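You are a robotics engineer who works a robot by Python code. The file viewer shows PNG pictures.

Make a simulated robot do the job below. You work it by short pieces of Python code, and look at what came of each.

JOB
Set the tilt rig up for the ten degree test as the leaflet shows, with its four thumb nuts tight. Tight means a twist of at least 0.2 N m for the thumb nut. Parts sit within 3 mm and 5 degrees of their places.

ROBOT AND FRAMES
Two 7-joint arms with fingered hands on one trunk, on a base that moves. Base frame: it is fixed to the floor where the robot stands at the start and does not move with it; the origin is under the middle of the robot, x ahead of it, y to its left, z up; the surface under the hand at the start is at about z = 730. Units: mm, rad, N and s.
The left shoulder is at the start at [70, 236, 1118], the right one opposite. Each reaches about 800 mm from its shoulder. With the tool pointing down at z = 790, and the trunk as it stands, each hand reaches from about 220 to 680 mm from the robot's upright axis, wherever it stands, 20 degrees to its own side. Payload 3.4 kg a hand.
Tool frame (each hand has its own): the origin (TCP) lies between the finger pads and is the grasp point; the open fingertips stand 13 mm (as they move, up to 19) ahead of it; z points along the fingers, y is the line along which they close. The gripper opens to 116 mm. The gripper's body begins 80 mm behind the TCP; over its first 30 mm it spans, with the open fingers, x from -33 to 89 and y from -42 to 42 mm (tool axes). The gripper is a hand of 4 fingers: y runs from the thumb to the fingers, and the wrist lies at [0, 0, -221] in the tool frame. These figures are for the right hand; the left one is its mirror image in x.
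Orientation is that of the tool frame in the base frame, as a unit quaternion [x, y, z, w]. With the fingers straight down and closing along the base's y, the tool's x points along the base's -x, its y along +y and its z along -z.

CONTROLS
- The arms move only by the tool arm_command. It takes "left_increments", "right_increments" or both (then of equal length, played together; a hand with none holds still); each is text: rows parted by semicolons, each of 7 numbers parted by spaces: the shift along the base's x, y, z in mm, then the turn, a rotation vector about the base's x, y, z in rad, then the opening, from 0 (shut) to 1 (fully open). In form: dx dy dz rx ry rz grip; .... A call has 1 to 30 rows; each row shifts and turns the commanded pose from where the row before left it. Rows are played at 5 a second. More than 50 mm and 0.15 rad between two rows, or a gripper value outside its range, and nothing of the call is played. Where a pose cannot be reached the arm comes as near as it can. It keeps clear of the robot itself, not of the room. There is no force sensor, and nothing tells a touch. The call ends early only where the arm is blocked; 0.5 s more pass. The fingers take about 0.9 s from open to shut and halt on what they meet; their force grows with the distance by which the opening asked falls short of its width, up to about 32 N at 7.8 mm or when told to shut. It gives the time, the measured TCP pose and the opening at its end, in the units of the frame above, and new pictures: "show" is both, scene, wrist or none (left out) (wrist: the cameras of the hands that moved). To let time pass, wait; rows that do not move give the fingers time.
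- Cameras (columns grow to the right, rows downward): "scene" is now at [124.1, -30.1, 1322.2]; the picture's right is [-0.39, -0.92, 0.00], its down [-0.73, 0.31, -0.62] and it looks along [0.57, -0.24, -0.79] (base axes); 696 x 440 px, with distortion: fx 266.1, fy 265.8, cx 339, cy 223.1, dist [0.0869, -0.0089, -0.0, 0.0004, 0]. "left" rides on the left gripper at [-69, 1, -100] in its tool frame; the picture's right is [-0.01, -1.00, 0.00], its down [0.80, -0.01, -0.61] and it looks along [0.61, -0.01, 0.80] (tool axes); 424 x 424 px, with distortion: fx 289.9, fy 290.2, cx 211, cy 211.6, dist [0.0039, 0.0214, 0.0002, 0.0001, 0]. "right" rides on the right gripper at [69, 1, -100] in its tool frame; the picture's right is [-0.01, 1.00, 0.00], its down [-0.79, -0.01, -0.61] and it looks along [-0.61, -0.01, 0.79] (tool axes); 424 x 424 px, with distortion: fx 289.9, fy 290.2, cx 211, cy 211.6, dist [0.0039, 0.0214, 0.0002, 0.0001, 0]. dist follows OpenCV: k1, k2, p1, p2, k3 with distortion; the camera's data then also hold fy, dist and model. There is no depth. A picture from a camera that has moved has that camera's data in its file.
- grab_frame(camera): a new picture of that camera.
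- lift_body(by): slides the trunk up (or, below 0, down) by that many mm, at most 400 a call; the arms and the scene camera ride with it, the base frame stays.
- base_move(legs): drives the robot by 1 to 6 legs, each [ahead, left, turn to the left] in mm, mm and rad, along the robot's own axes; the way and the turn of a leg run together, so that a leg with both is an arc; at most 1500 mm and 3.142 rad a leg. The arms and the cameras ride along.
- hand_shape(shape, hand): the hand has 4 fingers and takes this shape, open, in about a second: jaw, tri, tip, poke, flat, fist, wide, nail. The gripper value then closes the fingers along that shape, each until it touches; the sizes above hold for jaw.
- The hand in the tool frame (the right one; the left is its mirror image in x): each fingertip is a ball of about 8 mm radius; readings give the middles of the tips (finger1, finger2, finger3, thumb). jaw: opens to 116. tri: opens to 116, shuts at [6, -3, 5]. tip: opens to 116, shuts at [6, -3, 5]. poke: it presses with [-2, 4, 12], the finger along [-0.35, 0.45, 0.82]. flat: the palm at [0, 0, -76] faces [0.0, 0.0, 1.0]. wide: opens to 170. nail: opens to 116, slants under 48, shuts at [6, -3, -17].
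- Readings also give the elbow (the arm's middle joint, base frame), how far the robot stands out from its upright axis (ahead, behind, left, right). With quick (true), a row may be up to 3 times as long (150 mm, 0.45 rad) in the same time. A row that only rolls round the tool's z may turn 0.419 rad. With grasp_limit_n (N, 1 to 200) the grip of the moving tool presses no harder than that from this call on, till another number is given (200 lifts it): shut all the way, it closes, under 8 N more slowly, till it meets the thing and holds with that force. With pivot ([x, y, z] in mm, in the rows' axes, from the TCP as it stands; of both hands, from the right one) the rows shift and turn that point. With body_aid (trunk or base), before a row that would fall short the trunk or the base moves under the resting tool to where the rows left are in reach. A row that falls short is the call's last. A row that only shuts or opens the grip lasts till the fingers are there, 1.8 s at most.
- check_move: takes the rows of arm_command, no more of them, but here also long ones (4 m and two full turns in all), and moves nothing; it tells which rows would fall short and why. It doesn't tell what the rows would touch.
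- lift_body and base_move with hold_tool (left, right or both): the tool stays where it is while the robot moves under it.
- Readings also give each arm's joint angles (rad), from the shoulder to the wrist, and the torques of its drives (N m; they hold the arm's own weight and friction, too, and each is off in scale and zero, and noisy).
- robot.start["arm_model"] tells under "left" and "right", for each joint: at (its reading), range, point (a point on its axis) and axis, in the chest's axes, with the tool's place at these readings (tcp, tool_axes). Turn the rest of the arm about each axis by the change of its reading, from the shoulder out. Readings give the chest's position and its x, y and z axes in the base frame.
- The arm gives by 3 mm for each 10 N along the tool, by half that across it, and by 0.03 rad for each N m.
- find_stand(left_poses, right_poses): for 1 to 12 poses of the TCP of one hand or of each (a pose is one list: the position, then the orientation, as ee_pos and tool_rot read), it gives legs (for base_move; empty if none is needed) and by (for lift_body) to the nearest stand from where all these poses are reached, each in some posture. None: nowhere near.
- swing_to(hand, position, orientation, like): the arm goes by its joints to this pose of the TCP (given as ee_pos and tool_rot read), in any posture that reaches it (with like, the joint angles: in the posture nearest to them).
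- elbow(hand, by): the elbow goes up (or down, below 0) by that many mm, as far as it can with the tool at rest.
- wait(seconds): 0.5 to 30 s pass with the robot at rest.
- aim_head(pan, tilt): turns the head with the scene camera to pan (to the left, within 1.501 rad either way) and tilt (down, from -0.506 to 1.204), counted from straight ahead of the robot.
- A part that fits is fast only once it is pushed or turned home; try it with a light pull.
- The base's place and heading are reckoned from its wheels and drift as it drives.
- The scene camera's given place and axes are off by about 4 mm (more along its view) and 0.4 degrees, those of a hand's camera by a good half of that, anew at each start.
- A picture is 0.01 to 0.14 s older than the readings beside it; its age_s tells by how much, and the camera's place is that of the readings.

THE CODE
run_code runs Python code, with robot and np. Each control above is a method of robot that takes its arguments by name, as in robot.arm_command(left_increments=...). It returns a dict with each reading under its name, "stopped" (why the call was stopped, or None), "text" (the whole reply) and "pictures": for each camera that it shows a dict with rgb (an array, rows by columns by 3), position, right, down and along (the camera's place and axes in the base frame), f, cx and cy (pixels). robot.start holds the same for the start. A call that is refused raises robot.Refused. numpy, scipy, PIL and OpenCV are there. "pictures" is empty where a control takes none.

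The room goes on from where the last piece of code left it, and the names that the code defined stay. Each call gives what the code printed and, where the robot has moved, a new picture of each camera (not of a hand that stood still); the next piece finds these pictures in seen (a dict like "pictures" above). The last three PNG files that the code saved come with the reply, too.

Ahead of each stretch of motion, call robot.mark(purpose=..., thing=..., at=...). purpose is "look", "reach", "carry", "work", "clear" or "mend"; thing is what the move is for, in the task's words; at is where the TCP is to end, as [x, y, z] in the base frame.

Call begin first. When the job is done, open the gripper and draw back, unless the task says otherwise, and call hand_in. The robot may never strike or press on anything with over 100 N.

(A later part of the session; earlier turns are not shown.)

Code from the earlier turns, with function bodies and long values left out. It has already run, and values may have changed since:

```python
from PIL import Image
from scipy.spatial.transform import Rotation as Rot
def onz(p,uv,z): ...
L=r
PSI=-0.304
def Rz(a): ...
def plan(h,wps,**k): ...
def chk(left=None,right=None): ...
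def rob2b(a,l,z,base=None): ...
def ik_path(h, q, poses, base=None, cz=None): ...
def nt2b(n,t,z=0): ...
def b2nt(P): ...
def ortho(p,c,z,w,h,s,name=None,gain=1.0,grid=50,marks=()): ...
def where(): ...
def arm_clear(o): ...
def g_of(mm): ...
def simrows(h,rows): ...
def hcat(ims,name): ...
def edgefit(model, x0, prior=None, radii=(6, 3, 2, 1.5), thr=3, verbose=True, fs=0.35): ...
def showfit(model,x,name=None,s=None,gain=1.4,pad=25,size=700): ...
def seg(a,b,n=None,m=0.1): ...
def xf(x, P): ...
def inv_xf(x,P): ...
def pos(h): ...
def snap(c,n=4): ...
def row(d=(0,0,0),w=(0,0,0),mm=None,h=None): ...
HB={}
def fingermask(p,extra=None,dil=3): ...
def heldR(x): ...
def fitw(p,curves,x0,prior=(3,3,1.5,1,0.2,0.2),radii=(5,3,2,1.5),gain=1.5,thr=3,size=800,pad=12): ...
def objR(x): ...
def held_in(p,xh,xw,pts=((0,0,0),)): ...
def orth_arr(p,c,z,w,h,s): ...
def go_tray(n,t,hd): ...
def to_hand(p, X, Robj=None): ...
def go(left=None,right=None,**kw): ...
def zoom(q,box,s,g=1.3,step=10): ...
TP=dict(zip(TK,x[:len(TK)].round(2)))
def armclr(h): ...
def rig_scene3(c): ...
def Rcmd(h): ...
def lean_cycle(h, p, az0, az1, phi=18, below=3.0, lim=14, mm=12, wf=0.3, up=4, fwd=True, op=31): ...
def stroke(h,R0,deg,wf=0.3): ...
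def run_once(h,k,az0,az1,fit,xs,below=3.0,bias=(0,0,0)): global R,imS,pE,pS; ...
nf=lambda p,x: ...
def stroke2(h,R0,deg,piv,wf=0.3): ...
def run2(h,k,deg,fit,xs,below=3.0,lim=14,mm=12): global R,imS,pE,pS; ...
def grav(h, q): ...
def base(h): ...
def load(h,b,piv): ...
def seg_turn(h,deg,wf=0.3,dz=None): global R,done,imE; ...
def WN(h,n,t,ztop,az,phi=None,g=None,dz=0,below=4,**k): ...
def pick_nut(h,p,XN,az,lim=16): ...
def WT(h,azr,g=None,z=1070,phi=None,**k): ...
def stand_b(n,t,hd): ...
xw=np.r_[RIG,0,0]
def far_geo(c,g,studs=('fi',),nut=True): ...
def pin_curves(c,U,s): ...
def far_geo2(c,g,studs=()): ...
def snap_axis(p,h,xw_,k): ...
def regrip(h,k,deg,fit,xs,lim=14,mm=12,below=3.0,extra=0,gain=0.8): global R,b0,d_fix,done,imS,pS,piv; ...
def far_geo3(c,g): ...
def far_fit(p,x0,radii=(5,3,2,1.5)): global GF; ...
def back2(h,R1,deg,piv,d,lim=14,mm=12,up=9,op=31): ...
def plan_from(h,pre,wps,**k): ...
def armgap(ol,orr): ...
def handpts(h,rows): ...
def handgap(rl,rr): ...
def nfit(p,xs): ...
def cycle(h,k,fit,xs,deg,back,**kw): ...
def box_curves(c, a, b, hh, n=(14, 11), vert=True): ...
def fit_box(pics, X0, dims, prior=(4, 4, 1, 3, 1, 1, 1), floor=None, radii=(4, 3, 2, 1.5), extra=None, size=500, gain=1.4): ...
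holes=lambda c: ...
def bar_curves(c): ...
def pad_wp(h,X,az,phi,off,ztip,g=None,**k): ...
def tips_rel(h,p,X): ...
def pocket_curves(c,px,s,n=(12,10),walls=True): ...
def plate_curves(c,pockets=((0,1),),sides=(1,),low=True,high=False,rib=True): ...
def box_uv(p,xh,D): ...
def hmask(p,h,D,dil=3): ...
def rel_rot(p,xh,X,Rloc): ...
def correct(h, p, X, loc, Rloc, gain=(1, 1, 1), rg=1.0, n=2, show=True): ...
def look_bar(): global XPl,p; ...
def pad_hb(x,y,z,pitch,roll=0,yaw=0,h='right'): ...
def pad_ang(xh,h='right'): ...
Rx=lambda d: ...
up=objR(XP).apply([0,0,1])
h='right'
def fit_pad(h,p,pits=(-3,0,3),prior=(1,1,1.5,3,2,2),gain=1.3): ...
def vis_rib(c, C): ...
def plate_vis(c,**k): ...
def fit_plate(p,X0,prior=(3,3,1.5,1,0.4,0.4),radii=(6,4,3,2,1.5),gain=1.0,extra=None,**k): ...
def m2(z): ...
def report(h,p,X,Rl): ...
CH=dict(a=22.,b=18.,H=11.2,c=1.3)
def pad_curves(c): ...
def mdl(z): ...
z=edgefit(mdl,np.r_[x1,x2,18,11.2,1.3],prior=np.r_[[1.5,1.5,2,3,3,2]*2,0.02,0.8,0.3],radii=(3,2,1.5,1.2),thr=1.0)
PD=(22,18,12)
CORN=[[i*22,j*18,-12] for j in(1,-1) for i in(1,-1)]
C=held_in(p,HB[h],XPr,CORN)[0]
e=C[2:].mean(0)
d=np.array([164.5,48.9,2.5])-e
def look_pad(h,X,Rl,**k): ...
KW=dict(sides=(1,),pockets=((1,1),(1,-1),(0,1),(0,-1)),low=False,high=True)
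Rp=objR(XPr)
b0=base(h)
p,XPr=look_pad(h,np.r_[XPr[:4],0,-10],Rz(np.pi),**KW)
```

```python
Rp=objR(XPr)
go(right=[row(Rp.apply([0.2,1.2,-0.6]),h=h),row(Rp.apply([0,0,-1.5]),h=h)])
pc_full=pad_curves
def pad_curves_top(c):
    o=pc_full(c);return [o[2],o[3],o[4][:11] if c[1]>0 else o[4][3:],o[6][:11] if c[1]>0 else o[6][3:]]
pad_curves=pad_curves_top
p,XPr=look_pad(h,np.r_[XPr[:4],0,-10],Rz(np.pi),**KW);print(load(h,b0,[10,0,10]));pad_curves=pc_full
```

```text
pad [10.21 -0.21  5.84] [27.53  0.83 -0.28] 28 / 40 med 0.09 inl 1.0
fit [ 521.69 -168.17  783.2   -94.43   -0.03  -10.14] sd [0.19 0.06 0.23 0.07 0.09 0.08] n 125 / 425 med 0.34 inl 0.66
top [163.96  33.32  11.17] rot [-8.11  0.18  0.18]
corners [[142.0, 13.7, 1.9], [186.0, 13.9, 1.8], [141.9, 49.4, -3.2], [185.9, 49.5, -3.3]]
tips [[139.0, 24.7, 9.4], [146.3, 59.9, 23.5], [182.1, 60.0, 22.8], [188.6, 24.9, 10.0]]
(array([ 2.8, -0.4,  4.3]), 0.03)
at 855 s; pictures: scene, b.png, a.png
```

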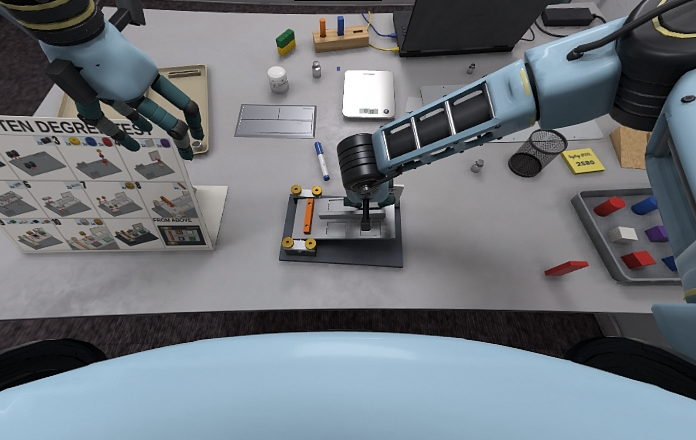

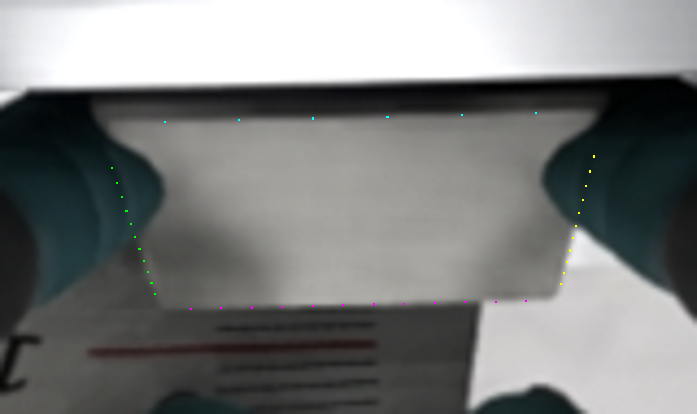

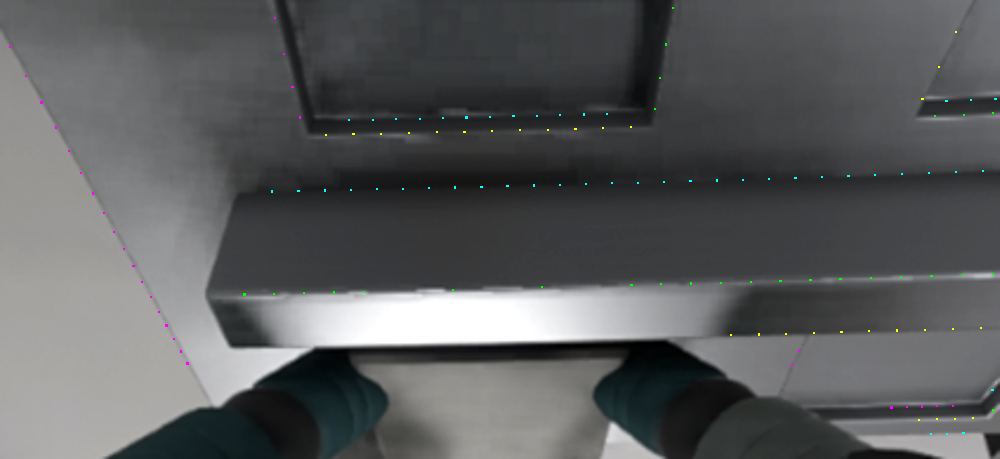

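```python
robot.mark(purpose='clear',thing='white pad',at=[float(v) for v in pos(h)+up*30])
go(right=[row(up*0.7,mm=42,h=h),row(up*0.7,mm=52,h=h),row(up*6,mm=54,h=h),row(up*14,mm=54,h=h),row(up*10,mm=54,h=h)])
def seated(h,p,X,loc,Rl,curves=None,gain=1.3,**k):
    # fit the plate, then a pad near loc; gives its pose in the plate's frame
    hmask(p,h,None);X,im=fit_plate(p,X,radii=(4,3,2,1.5,1.2),gain=1.2,prior=(3,3,1.5,1,0.15,0.15),**k);im.save('a.png')
    c=inv_xf(X,p['position']);cs=[]
    for C in (curves or pc_full)(Rl.inv().apply(c-loc)):
        Q=Rl.apply(C)+loc;v=vis_rib(c,Q)&(Q[:,2]>0.5)
        if v.sum()>=3: cs.append(Rl.apply(C[v]))
    mdl=lambda z:[(p,xf(X,Rot.from_rotvec(np.radians(z[3:])).apply(C)+z[:3])) for C in cs]
    z=edgefit(mdl,np.r_[loc,0,0,0],prior=(1.5,1.5,2,3,3,2),radii=(5,3,2,1.5),thr=1.0);showfit(mdl,z,None,gain=gain,size=900,pad=25)[0].save('b.png');return X,z
p=snap(h,8);XPr,z=seated(h,p,np.r_[XPr[:4],0,-10],np.array([164.3,31.1,9.0]),Rz(np.pi),sides=(1,),pockets=((1,-1),(0,1),(0,-1)),low=False,high=True)
```

```text
fit [ 521.63 -167.53  782.6   -94.34   -0.05  -10.  ] sd [0.16 0.08 0.23 0.08 0.07 0.1 ] n 204 / 396 med 0.36 inl 0.62
fit [164.22  29.91   9.65   3.11  -0.03  -0.25] sd [0.08 0.22 0.26 0.35 0.7  0.36] n 44 / 46 med 0.12 inl 0.93
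at 858 s; pictures: scene, right, a.png, b.png
```

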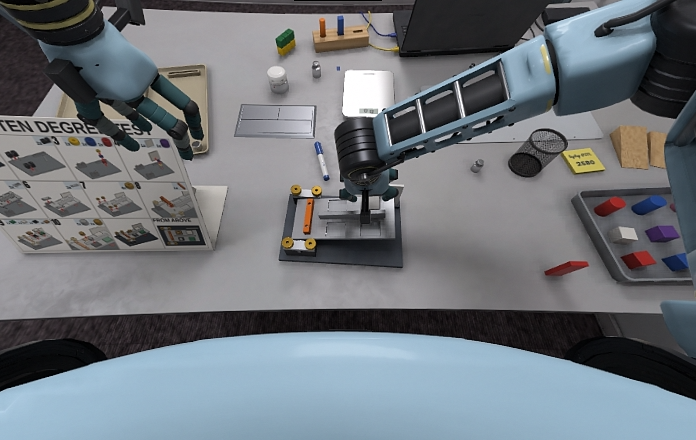

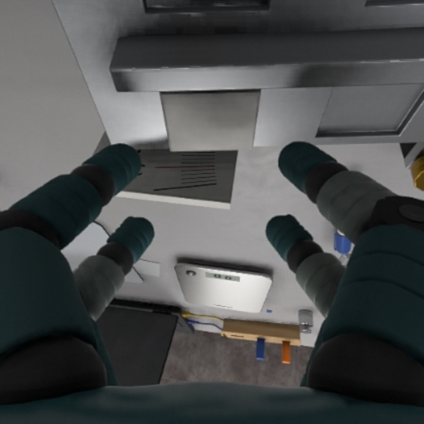

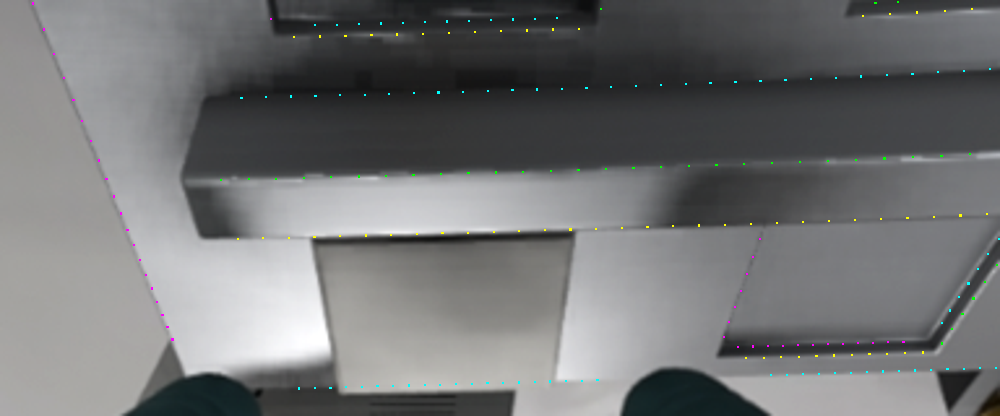

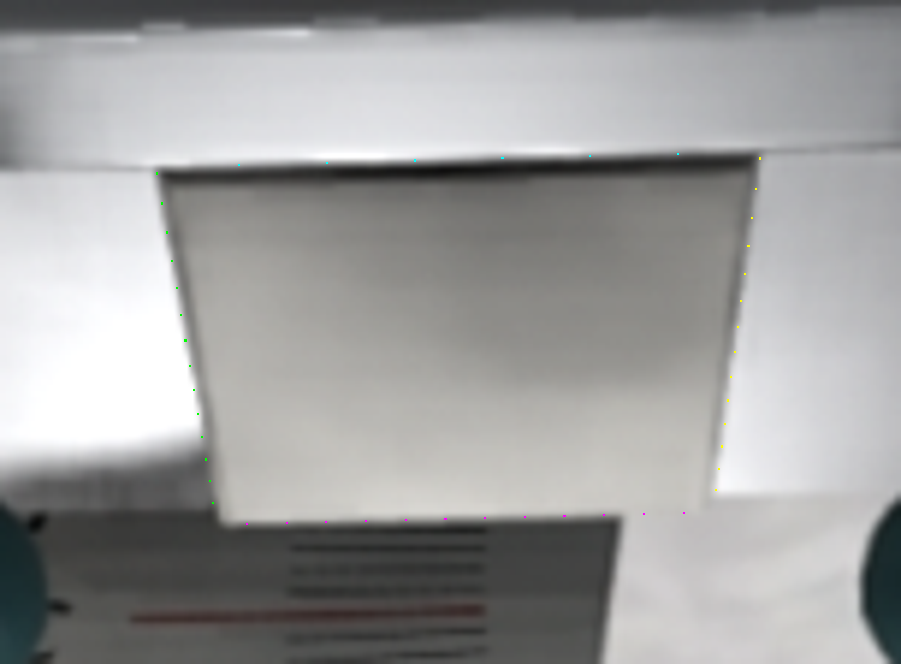

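```python
def pad_top_fit(p,X,loc,sy,pol=0,radii=(2,1.5,1.2),gain=1.3,prior=(1.5,1.5,2,3,3,2),inner=True):
    # sy: side of the plate's y on which the camera stands, seen from the pad
    a,b,k=22,18,1.25;c=inv_xf(X,p['position'])
    cs=[(seg([-a+k,-sy*(b-k),0],[a-k,-sy*(b-k),0],14,0.06),0)]+([(seg([-a+k,sy*(b-k),0],[a-k,sy*(b-k),0],14,0.06),pol)] if inner else [])
    for i in(1,-1):
        C=seg([i*a,-b,-k],[i*a,b,-k],16,0.05);cs.append((C[vis_rib(c,C+loc)],0))
    mdl=lambda z:[(p,xf(X,Rot.from_rotvec(np.radians(z[3:])).apply(C)+z[:3]),None,pl_) for C,pl_ in cs]
    z=edgefit(mdl,np.r_[loc,0,0,0],prior=prior,radii=radii,thr=1.0);return z,showfit(mdl,z,None,gain=gain,size=800,pad=15)[0]
ims=[]
for pol in(1,-1):
    z,im=pad_top_fit(p,XPr,np.array([164.2,31.4,9.0]),-1,pol);ims.append(im)
hcat(ims,'a.png')
ps=snap('scene',8);zoom(ps,(330,175,420,245),10,1.0).save('b.png')
```

```text
fit [164.23  31.24   9.41  -0.02   0.49   0.07] sd [0.06 0.2  0.23 0.28 0.52 0.27] n 58 / 60 med 0.07 inl 0.97
fit [164.24  31.35   9.39  -0.32   0.56   0.1 ] sd [0.08 0.49 0.25 1.26 0.67 0.28] n 44 / 60 med 0.06 inl 0.95
at 858 s; pictures: a.png, b.png
```

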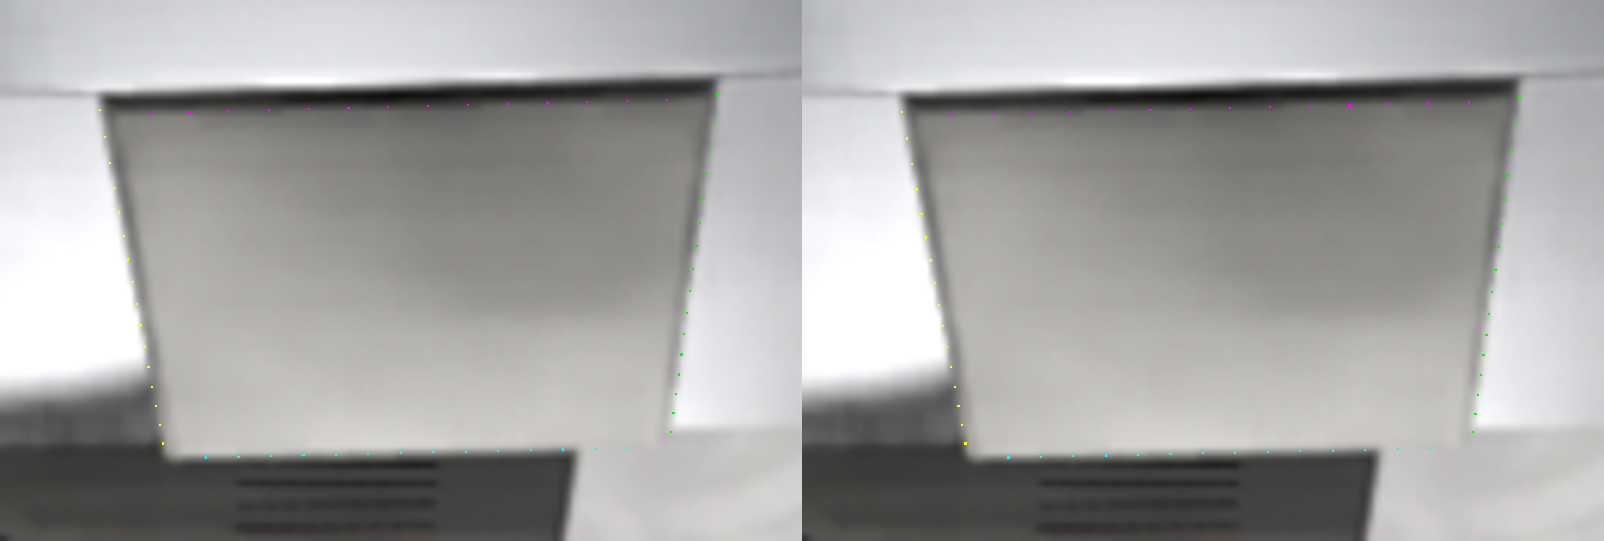

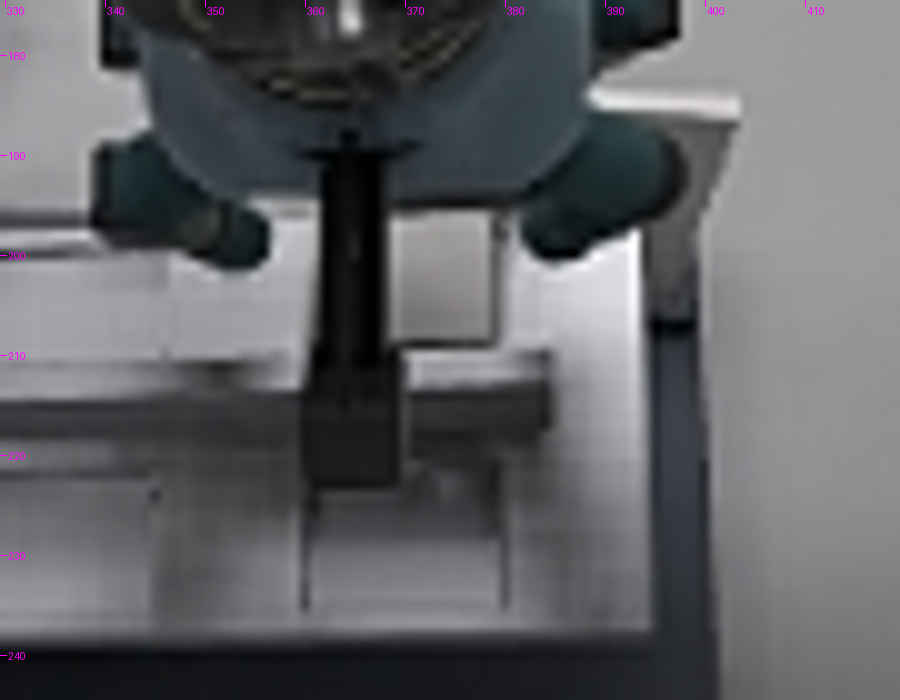

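```python
pr_=pos('right')
rr=plan('right',[dict(p=pr_+[0,0,45]),WT('right',20,62,phi=21)]);o=simrows('right',rr);print(handgap(None,rr))
go(right=rr,grasp_limit_n=12)
ps=snap('scene',8);x,im=fitw(ps,rig_scene3,xw);print(x)
RREF=orth_arr(ps,(500,-267),741,400,280,1.0);ortho(ps,(515,-265),800,400,280,2.5,'a.png',1.1,0)
# clearance of the next picks from a few stands
def sim_at(h,stand,wps):
    b=np.r_[nt2b(stand[0],stand[1],0)[:2],np.radians(stand[2])+PSI];o=ik_path(h,L[h+'_joint angles'],[(w['p'],w['R']) for w in wps],base=b);e=o[-1]
    return 'err %.1f clr %.0f q7 %.2f elb %s'%(max(s['ep'] for s in o),arm_clear(o),e['q'][6],b2nt(e['pts'][3]).round())
XC=np.array([751.6,513,744.4,17.]);XG=np.array([793,261,744.4,41.6])
for st in((1005,755,-93),(1005,790,-93),(960,780,-93)):
    for az in(-73,107):
        print(st,az,sim_at('right',st,[pad_wp('right',XC,az,21,3,z_) for z_ in(200,100,9)]))
    print('  green',sim_at('left',st,[pad_wp('left',XG,-48.4,21,4,z_) for z_ in(200,100,9)]))
```

```text
right rows 23 err 0.0/0.000 clr 310 q [ 2.34  0.61 -2.26  1.72 -0.82  1.67 -1.11] elb [ 349. -627. 1331.]
[276. 277. 272. 270. 268. 267. 265. 265. 265. 267. 271. 275. 281. 290. 300. 308. 318. 330. 344. 360. 377. 392. 397.]
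fit [ 515.08 -265.38  742.52  -94.29   -0.01    0.01] sd [0.3  0.23 0.71 0.13 0.2  0.2 ] n 100 / 100 med 0.09 inl 1.0
[ 515.08 -265.38  742.52  -94.29   -0.01    0.01]
(1005, 755, -93) -73 err 0.0 clr 37 q7 -0.69 elb [ 568.  506. 1179.]
(1005, 755, -93) 107 err 125.4 clr 48 q7 -2.97 elb [ 552.  527. 1145.]
  green err 51.1 clr 146 q7 -0.07 elb [1102.  458. 1072.]
(1005, 790, -93) -73 err 0.0 clr 41 q7 -0.79 elb [ 578.  530. 1181.]
(1005, 790, -93) 107 err 105.9 clr 62 q7 -2.97 elb [ 558.  556. 1141.]
  green err 65.7 clr 158 q7 -0.08 elb [1096.  491. 1085.]
(960, 780, -93) -73 err 0.0 clr 38 q7 -0.65 elb [ 567.  494. 1181.]
(960, 780, -93) 107 err 89.9 clr 44 q7 -2.98 elb [ 519.  536. 1153.]
  green err 43.1 clr 140 q7 -0.13 elb [1064.  479. 1071.]
at 863 s; pictures: scene, right, a.png
```

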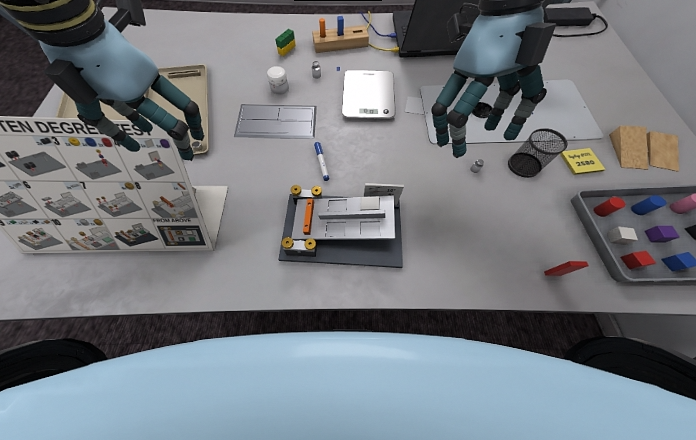

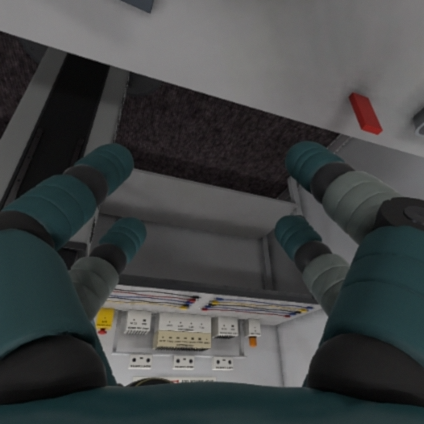

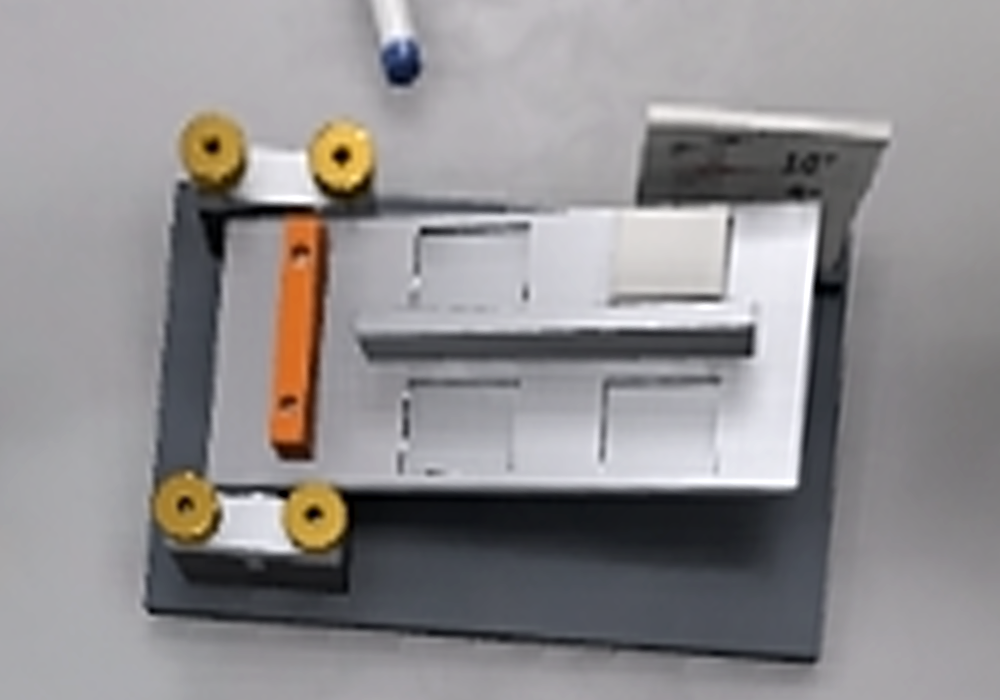

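```python
XK=np.array([835.7,534,744.4,34.4])
for st in((1005,755,-93),(980,775,-95)):
    print(st,'green R',sim_at('right',st,[pad_wp('right',XG,-48.4,21,4,z_) for z_ in(200,100,9)]))
    for az,ph in((-55.6,21),(124.4,12)):
        print('  black L',az,sim_at('left',st,[pad_wp('left',XK,az,ph,3,z_) for z_ in(200,100,9)]))
    for az in(0,-45,-90):
        print('  brass L',az,sim_at('left',st,[pad_wp('left',np.array([757,459,744.4]),az,21,0,z_) for z_ in(200,100,11)]))
    print('  silver R',sim_at('right',st,[pad_wp('right',np.array([797,167,744.4]),90,21,0,z_) for z_ in(200,100,11)]))
w=pad_wp('left',XK,-55.6,21,3,9)
```

```text
(1005, 755, -93) green R err 0.0 clr 107 q7 -1.66 elb [ 715.  431. 1131.]
  black L -55.6 err 0.0 clr 169 q7 0.72 elb [1134.  427. 1108.]
  black L 124.4 err 0.0 clr 159 q7 -2.12 elb [1096.  471. 1056.]
  brass L 0 err 0.0 clr 77 q7 1.72 elb [1099.  454. 1085.]
  brass L -45 err 18.7 clr 81 q7 0.53 elb [1095.  492. 1028.]
  brass L -90 err 49.7 clr 116 q7 -0.22 elb [1103.  476. 1041.]
  silver R err 98.2 clr 85 q7 -2.95 elb [ 676.  437. 1172.]
(980, 775, -95) green R err 0.0 clr 92 q7 -1.80 elb [ 740.  461. 1104.]
  black L -55.6 err 0.0 clr 169 q7 0.71 elb [1134.  429. 1108.]
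  black L 124.4 err 0.0 clr 159 q7 -2.00 elb [1062.  460. 1119.]
  brass L 0 err 0.0 clr 77 q7 1.78 elb [1080.  448. 1119.]
  brass L -45 err 0.0 clr 81 q7 0.54 elb [1074.  462. 1090.]
  brass L -90 err 26.3 clr 84 q7 -0.30 elb [1060.  500. 1040.]
  silver R err 98.1 clr 83 q7 -2.97 elb [ 676.  457. 1168.]
at 863 s; pictures: none, as the robot has not moved
```

```python
robot.mark(purpose='reach',thing='green pad and black pad in the tray',at=[float(v) for v in nt2b(793,261,745)])
ps=go_tray(988,772,-93);print(where())
ortho(ps,(830,360),744,480,280,3.2,'a.png',1.2,50)
XG,im1=fit_box([ps],XG,(22,18,11.5),prior=(4,4,0.01,3,0.01,0.01,0.01),size=380);XK,im2=fit_box([ps],XK,(22,18,11.5),prior=(4,4,0.01,3,0.01,0.01,0.01),size=380)
XG=XG[:4];XK=XK[:4]
wg=pad_wp('right',XG,XG[3]-90,21,4,50,62);wk=pad_wp('left',XK,XK[3]-90,21,3,50,62)
rr=plan('right',[dict(p=wg['p']+[0,0,80],R=wg['R'],g=wg['g']),wg]);rl=plan('left',[dict(p=wk['p']+[0,0,80],R=wk['R'],g=wk['g']),wk])
o1=simrows('right',rr);o2=simrows('left',rl);print(handgap(rl,rr));chk(rl,rr)
print([b2nt(x).round() for x in o1[-1]['pts'][3:]],[b2nt(x).round() for x in o2[-1]['pts'][3:]])
```

```text
match 0.98 1.5999999999999999
reg PSI -0.4935 ORG [-221.93  136.47    0.  ] res [0. 0. 0.]
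robot [981.03 775.89 -92.9 ]
[981.03 775.89 -92.9 ]
fit [793.89 260.6  744.4   41.65  22.    18.    11.5 ] sd [0.26 0.3  0.01 0.95 0.01 0.01 0.01] n 87 / 87 med 0.15 inl 0.91
fit [836.3  533.69 744.4   34.39  22.    18.    11.5 ] sd [0.24 0.23 0.01 0.73 0.01 0.01 0.01] n 69 / 69 med 0.12 inl 0.84
right rows 9 err 0.0/0.000 clr 99 q [ 1.51  0.14 -2.23  0.88 -1.2   1.39 -1.69] elb [ 711.  446. 1146.]
left rows 14 err 0.0/0.000 clr 184 q [ 1.37 -0.08 -1.97  1.62 -1.51  0.94  0.72] elb [1152.  433. 1115.]
[383. 352. 321. 296. 272. 254. 244. 238. 235. 234. 236. 234. 227. 225.]
left every row is in reach
left fingertips at the last pose, as now bent (base frame): [[806.0, 211.0, 783.0], [801.0, 246.0, 796.0], [727.0, 238.0, 796.0], [731.0, 203.0, 783.0]]
right every row is in reach
right fingertips at the last pose, as now bent (base frame): [[564.0, -23.0, 781.0], [556.0, 12.0, 794.0], [632.0, 30.0, 795.0], [639.0, -5.0, 781.0]]
[array([ 711.,  446., 1146.]), array([ 740.,  357., 1106.]), array([ 838.,  210., 1000.]), array([825., 225., 949.]), array([786., 270., 793.])] [array([1152.,  433., 1115.]), array([1060.,  429., 1074.]), array([ 874.,  479., 1000.]), array([863., 495., 949.]), array([829., 545., 793.])]
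at 873 s; pictures: scene, right, left, a.png
```

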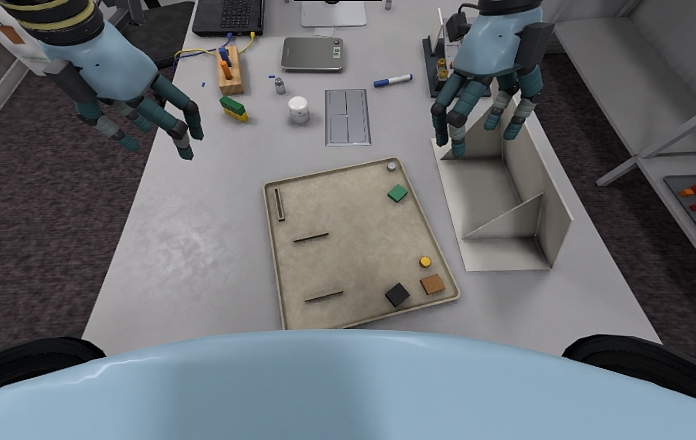

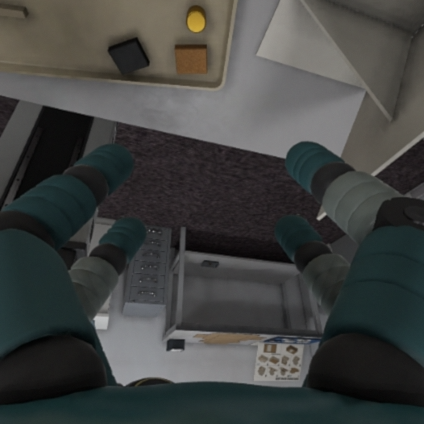

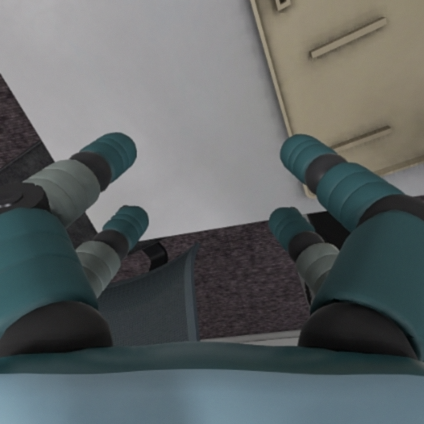

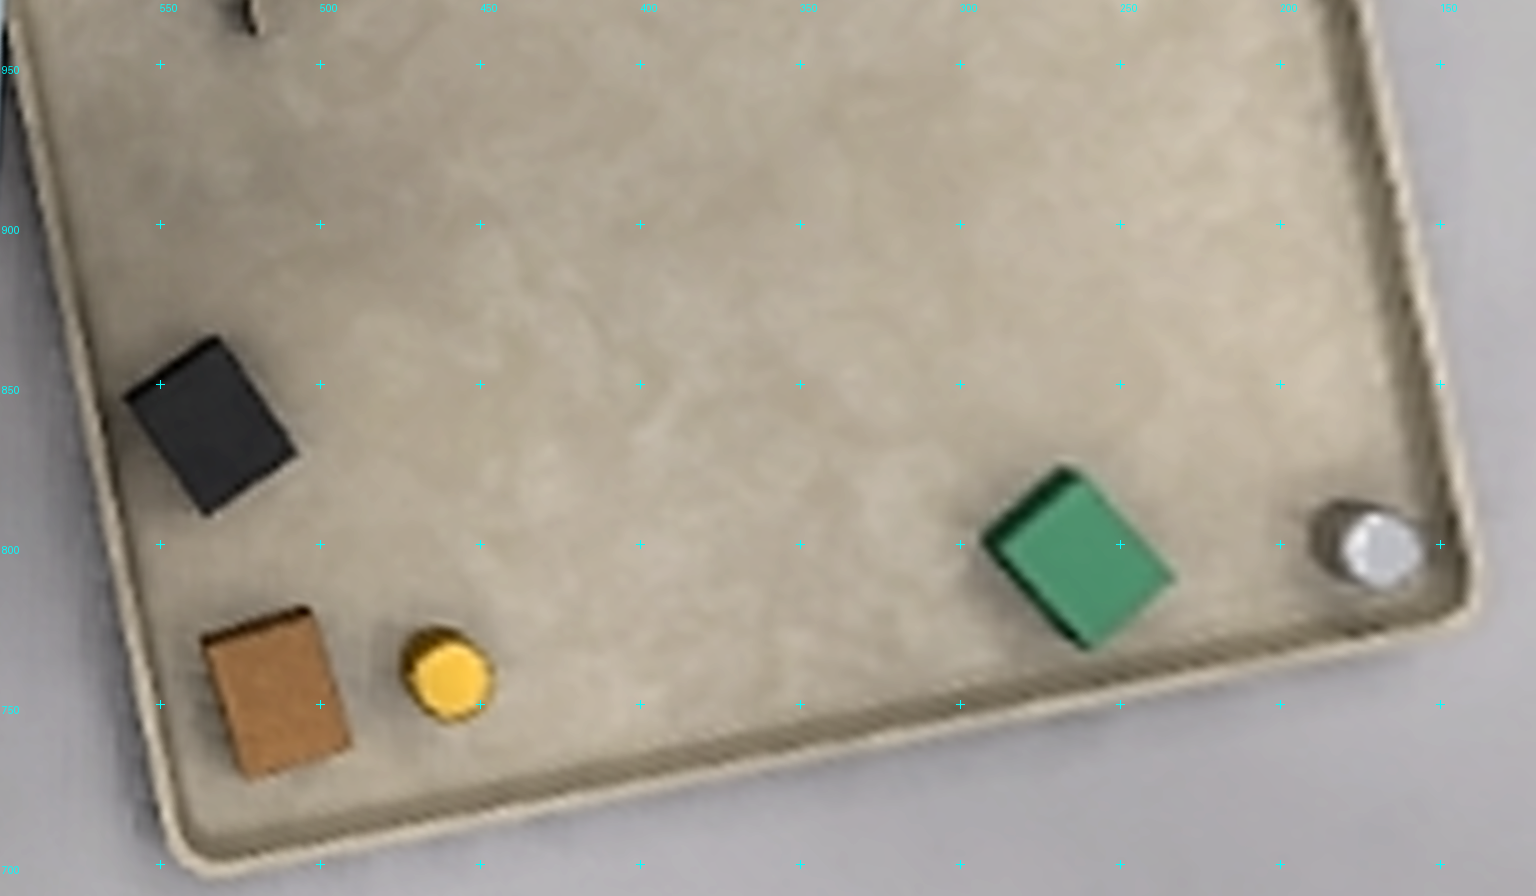

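```python
GP={'right':dict(phi=21,off=8),'left':dict(phi=23,off=3)};XX={'right':XG,'left':XK}
wp=lambda h,zt,g=None,**k:pad_wp(h,XX[h],XX[h][3]-90,GP[h]['phi'],GP[h]['off'],zt,g,**k)
rows={}
for h in XX:
    w=wp(h,42,58);rows[h]=plan(h,[dict(p=w['p']+[0,0,80],R=w['R'],g=w['g']),w])
robot.mark(purpose='reach',thing='green pad and black pad',at=[float(v) for v in wp('right',9)['p']])
go(**rows)
def fit_pad_world(h,X0,radii=(8,5,3,2,1.5),gain=1.3):
    p=snap(h,8);p['mask']=fingermask(p,dil=3) if h!='G' else None
    if X0 is XX.get('green_'):pass
    hmask(p,h,None,dil=1)
    cs=pc_full(inv_xf(np.r_[X0[:4],0,0],p['position']));x,im=fitw(p,lambda c:cs,X0[:4],prior=(4,4,1.5,2,0.01,0.01),radii=radii,gain=gain,thr=1.0,size=600);return p,x,im
pG,xg,im1=fit_pad_world('right',XG);pK,xk,im2=fit_pad_world('left',XK,gain=2.5);hcat([im1,im2],'a.png')
a=np.clip(pG['rgb'],0,255).astype(np.uint8).copy();a[pG['mask']]//=3;Image.fromarray(a).save('b.png');print(armclr('right'))
```

```text
fit [792.88 263.07 745.22  41.37   0.    -0.  ] sd [0.09 0.14 0.21 0.19 0.01 0.01] n 84 / 84 med 0.12 inl 0.88
fit [837.49 535.15 743.87  34.3   -0.    -0.  ] sd [0.07 0.1  0.16 0.17 0.01 0.01] n 84 / 84 med 0.1 inl 0.94
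110
at 876 s; pictures: scene, right, left, a.png, b.png
```

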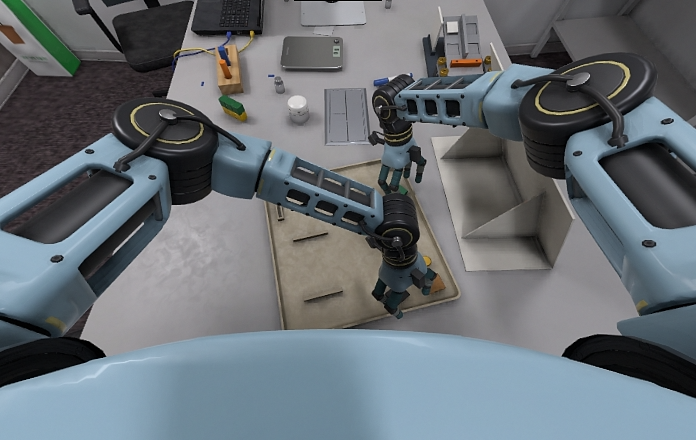

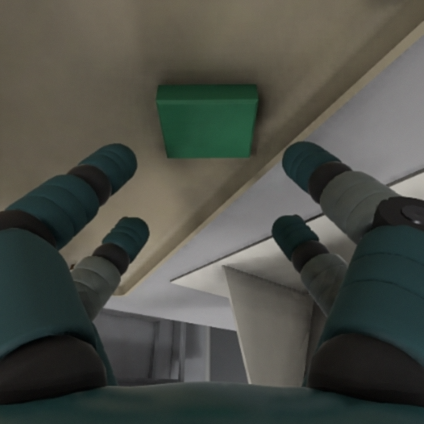

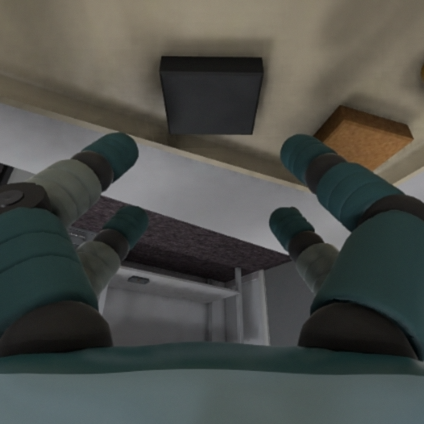

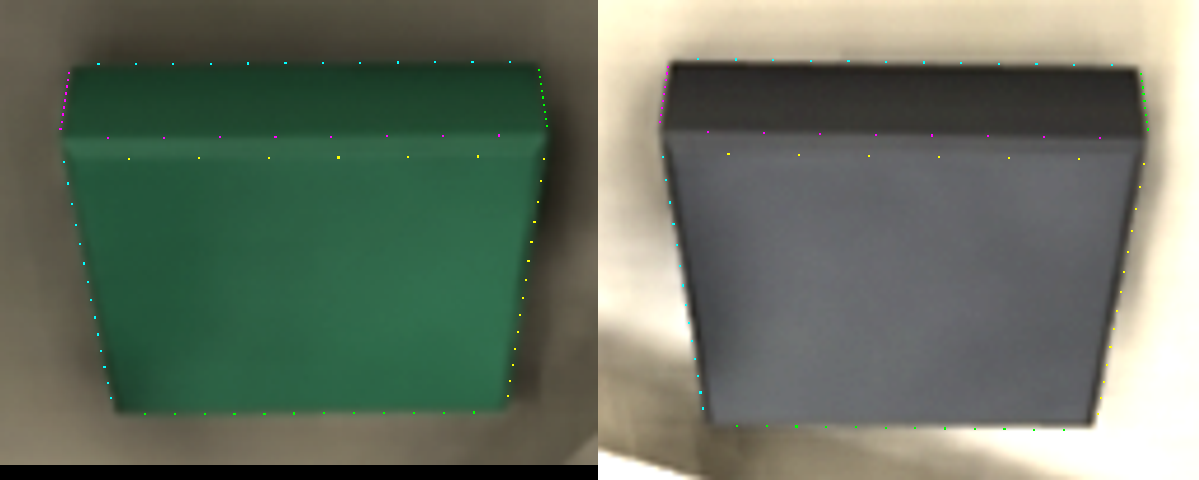

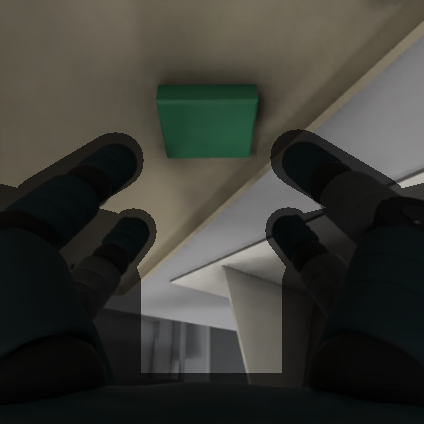

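```python
zoom(pG,(240,20,424,200),5,1.6).save('a.png')
for uv in [(380,56),(330,101),(200,218)]:
    X=onz(pG,uv,745.2);X=np.array(X).ravel();print(X, inv_xf(xg,X) if abs(X[2]-745.2)<1 else '')
```

```text
[546.8  -57.58 745.2 ] [-64.08 -36.53  -0.02]
[553.77 -36.52 745.2 ] [-52.53 -17.6   -0.02]
[589.31  70.83 745.2 ] [ 6.39 78.92 -0.02]
at 876 s; pictures: a.png
```

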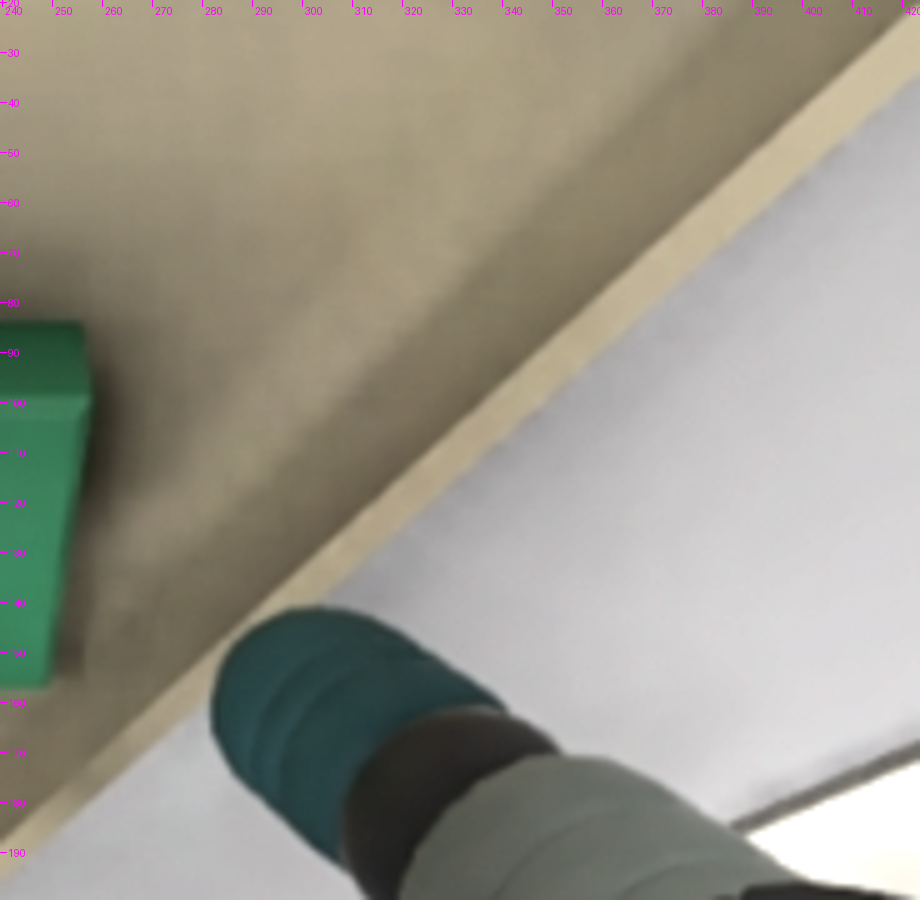

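```python
XX={'right':xg[:4].copy(),'left':xk[:4].copy()};GP['right']['off']=6
rows={}
for h in XX:
    w=wp(h,9.8,51);rows[h]=plan(h,[dict(p=w['p']+[0,0,10],R=w['R'],g=g_of(51)),dict(w,v=12)])
go(**rows)
ims=[]
for h in XX:
    p,x,im=fit_pad_world(h,XX[h],radii=(6,4,3,2,1.5),gain=1.5 if h=='right' else 2.5);XX[h]=x[:4].copy();ims.append(im);print(h,tips_rel(h,p,x).tolist(),base(h))
hcat(ims,'a.png')
```

```text
fit [792.59 261.79 744.75  41.67   0.    -0.  ] sd [0.1  0.12 0.15 0.19 0.01 0.01] n 83 / 84 med 0.2 inl 0.77
right [[-33.7, -6.9, -0.5], [-32.0, 28.3, 12.9], [32.9, 28.9, 12.2], [33.6, -6.5, -0.5]] [ 9.09  0.94  1.41 -0.43 -0.02 -0.27  0.02]
fit [836.53 535.71 744.86  34.32  -0.    -0.  ] sd [0.1  0.11 0.14 0.19 0.01 0.01] n 76 / 84 med 0.14 inl 0.88
left [[32.0, -3.7, -2.3], [33.1, 30.5, 13.9], [-33.4, 30.2, 14.3], [-35.0, -3.2, -2.1]] [ 4.57 -0.35 -0.46  1.25  0.09  0.08  0.28]
at 877 s; pictures: scene, right, left, a.png
```

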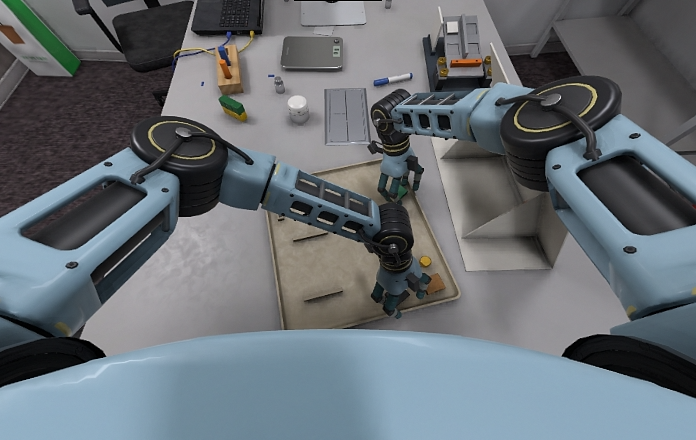

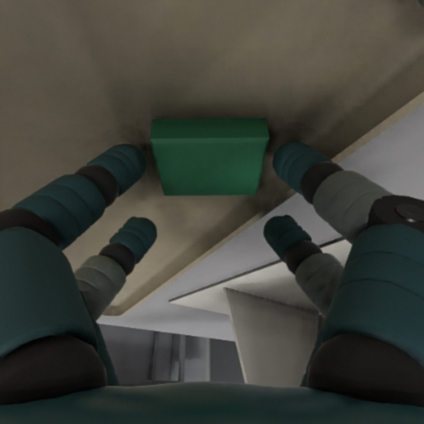

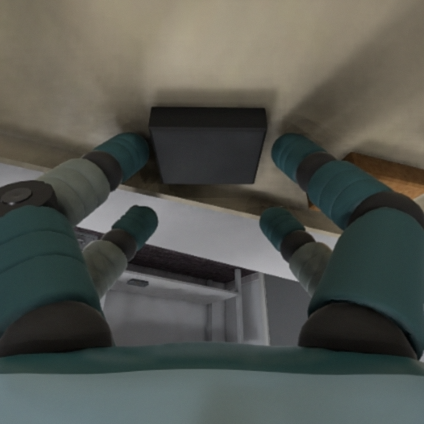

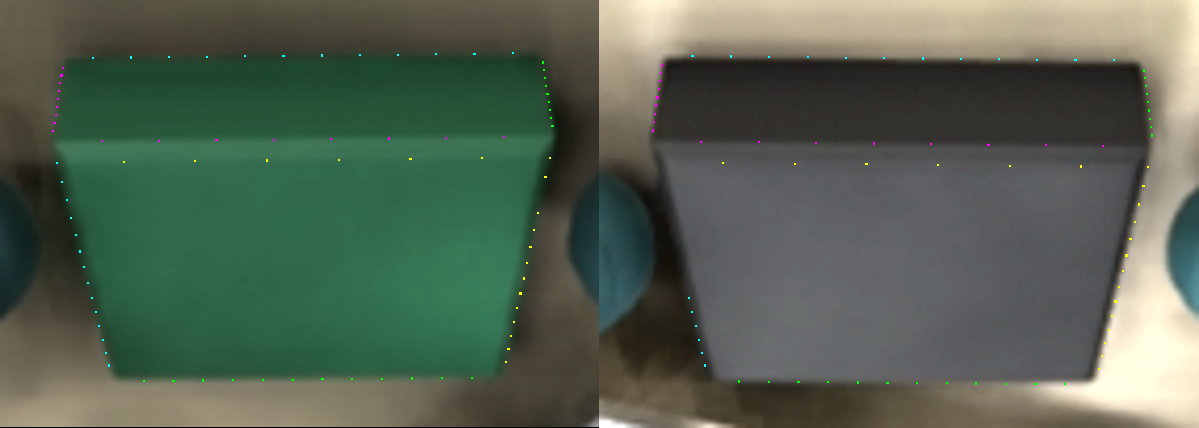

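```python
dr=objR(XX['right']).apply([0,0.5,-2.8]);dl=objR(XX['left']).apply([1.4,0.3,-1.2])
go(right=[row(dr,mm=48,h='right')]+[row(mm=32,h='right')]*3,left=[row(dl,mm=48,h='left')]+[row(mm=32,h='left')]*3,grasp_limit_n=12)
def pad_grip(h):
    T=np.array(L[h+'_fingertips']);T=T[np.abs(T[:,0]-(19 if h=='right' else -19))<8];return ((T-HB[h][:3])@heldR(HB[h])).round(1).tolist()
ims=[]
for h in XX:
    p=snap(h,8);HB[h]=to_hand(p,xf(np.r_[XX[h],0,0],[[0,0,0]])[0],objR(XX[h])*Rz(np.pi));print(HB[h],pad_ang(HB[h],h))
    ims.append(fit_pad(h,p,pits=(0,),prior=(2,2,2,3,2,2),gain=1.6 if h=='right' else 2.5));print(pad_grip(h),L[h+'_finger_gap'],base(h))
hcat(ims,'a.png')
```

```text
[12.41  1.75  4.39 16.53 16.44 88.72] [21.02  0.09 -0.16]
pad [12.11 -0.06  4.09] [20.75  0.45  0.26] 71 / 84 med 0.1 inl 0.94
[[27.8, 6.5, -3.7], [-28.9, 6.2, -2.3]] 34.8 [ 8.53  0.69  1.21 -0.32  0.04 -0.26  0.03]
[-13.31   0.08   3.16  17.94 -18.11 -88.73] [22.97 -0.11 -0.03]
pad [-14.57   0.12   3.42] [23.22 -0.16 -0.04] 68 / 84 med 0.11 inl 0.85
[[-28.3, 2.9, -3.5], [27.0, 2.7, -2.7]] 33.5 [ 3.94  0.1  -1.38  0.85 -0.02  0.17  0.26]
at 879 s; pictures: scene, right, left, a.png
```

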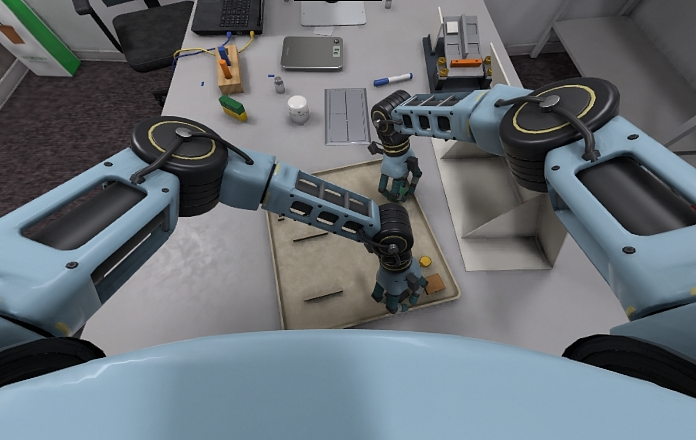

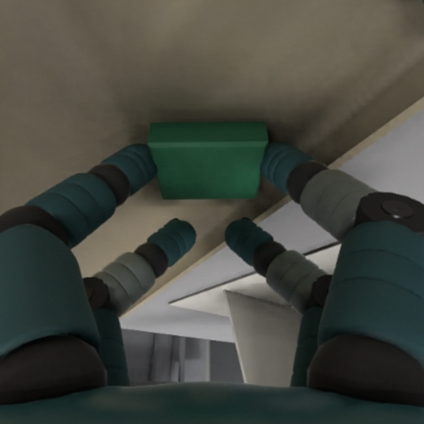

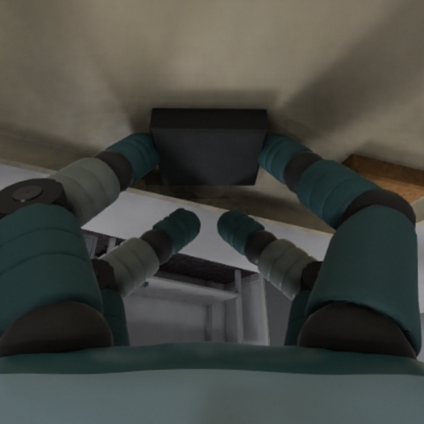

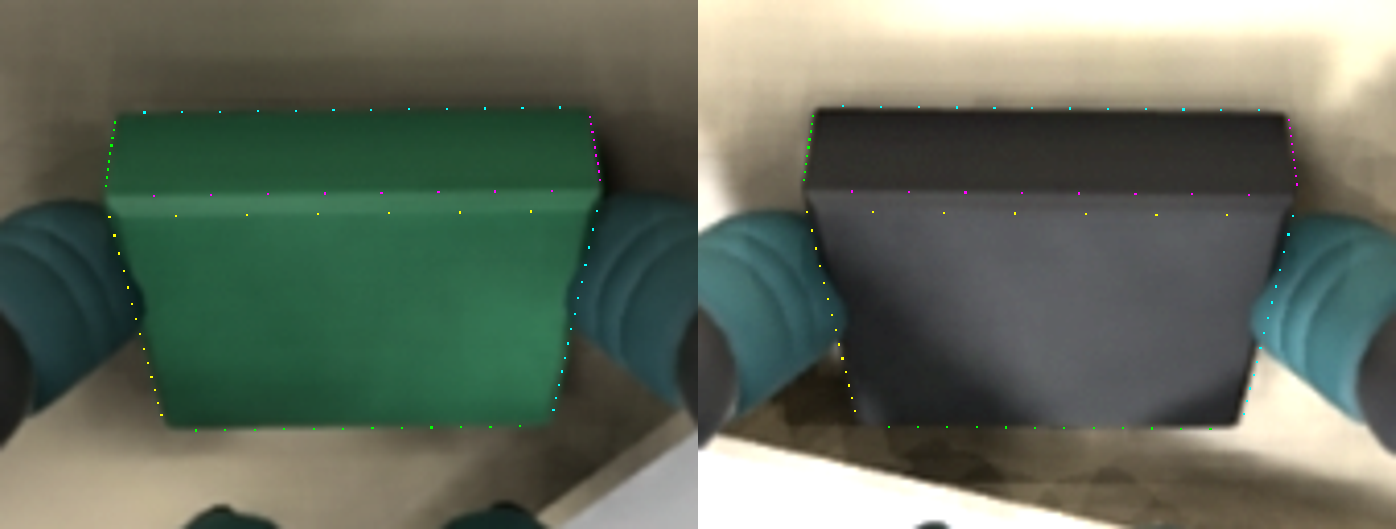

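```python
robot.mark(purpose='carry',thing='green pad and black pad',at=[float(v) for v in rob2b(400,-200,1070)])
go(**{h:[row((0,0,4),h=h),row((0,0,9),h=h),row((0,0,12),h=h)] for h in XX})
def check_pads(hs=('right','left')):
    ims=[];ok=True
    for h in hs:
        x0=HB[h].copy();p=snap(h,8);ims.append(fit_pad(h,p,pits=(0,3),prior=(1.5,1.5,1.5,3,2,2),gain=1.6 if h=='right' else 2.0));print(pad_grip(h),L[h+'_finger_gap'])
        ok&=np.abs(HB[h][:3]-x0[:3]).max()<1.2
    hcat(ims,'a.png');return ok
if check_pads():
    rows={h:plan(h,[dict(p=pos(h)+[0,0,70]),WT(h,0,phi=GP[h]['phi'])]) for h in XX}
    print(handgap(rows['left'],rows['right']));o=simrows('right',rows['right']);go(**rows);check_pads()
    ps=snap('scene',8);TREF=orth_arr(ps,(930,360),744,480,480,1.0);Image.fromarray(np.clip(TREF*1.2,0,255).astype(np.uint8)).save('b.png')
```

```text
pad [12.25 -0.03  4.47] [21.41  0.18 -0.06] 70 / 84 med 0.07 inl 0.99
[[27.0, 5.8, -2.8], [-27.9, 5.7, -2.8]] 33.8
pad [-14.45  -0.03   3.97] [23.7   0.2  -0.18] 67 / 84 med 0.08 inl 0.97
[[-28.4, 3.3, -2.9], [27.2, 3.5, -3.0]] 34.9
[222. 221. 210. 200. 204. 221. 239. 267. 297. 328. 360. 389. 400.]
right rows 9 err 0.0/0.000 clr 95 q [ 2.21  0.75 -2.09  1.71 -0.86  1.72 -0.75] elb [ 565.  543. 1295.]
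pad [12.28 -0.04  4.44] [21.88 -0.05  0.01] 69 / 84 med 0.09 inl 0.99
[[27.0, 5.7, -2.9], [-27.9, 5.6, -2.7]] 32.9
pad [-14.69  -0.4    3.97] [23.8  -0.54  0.24] 68 / 84 med 0.08 inl 0.97
[[-27.5, 2.8, -3.2], [26.8, 3.5, -2.6]] 35.1
at 884 s; pictures: scene, right, left, a.png, b.png
```

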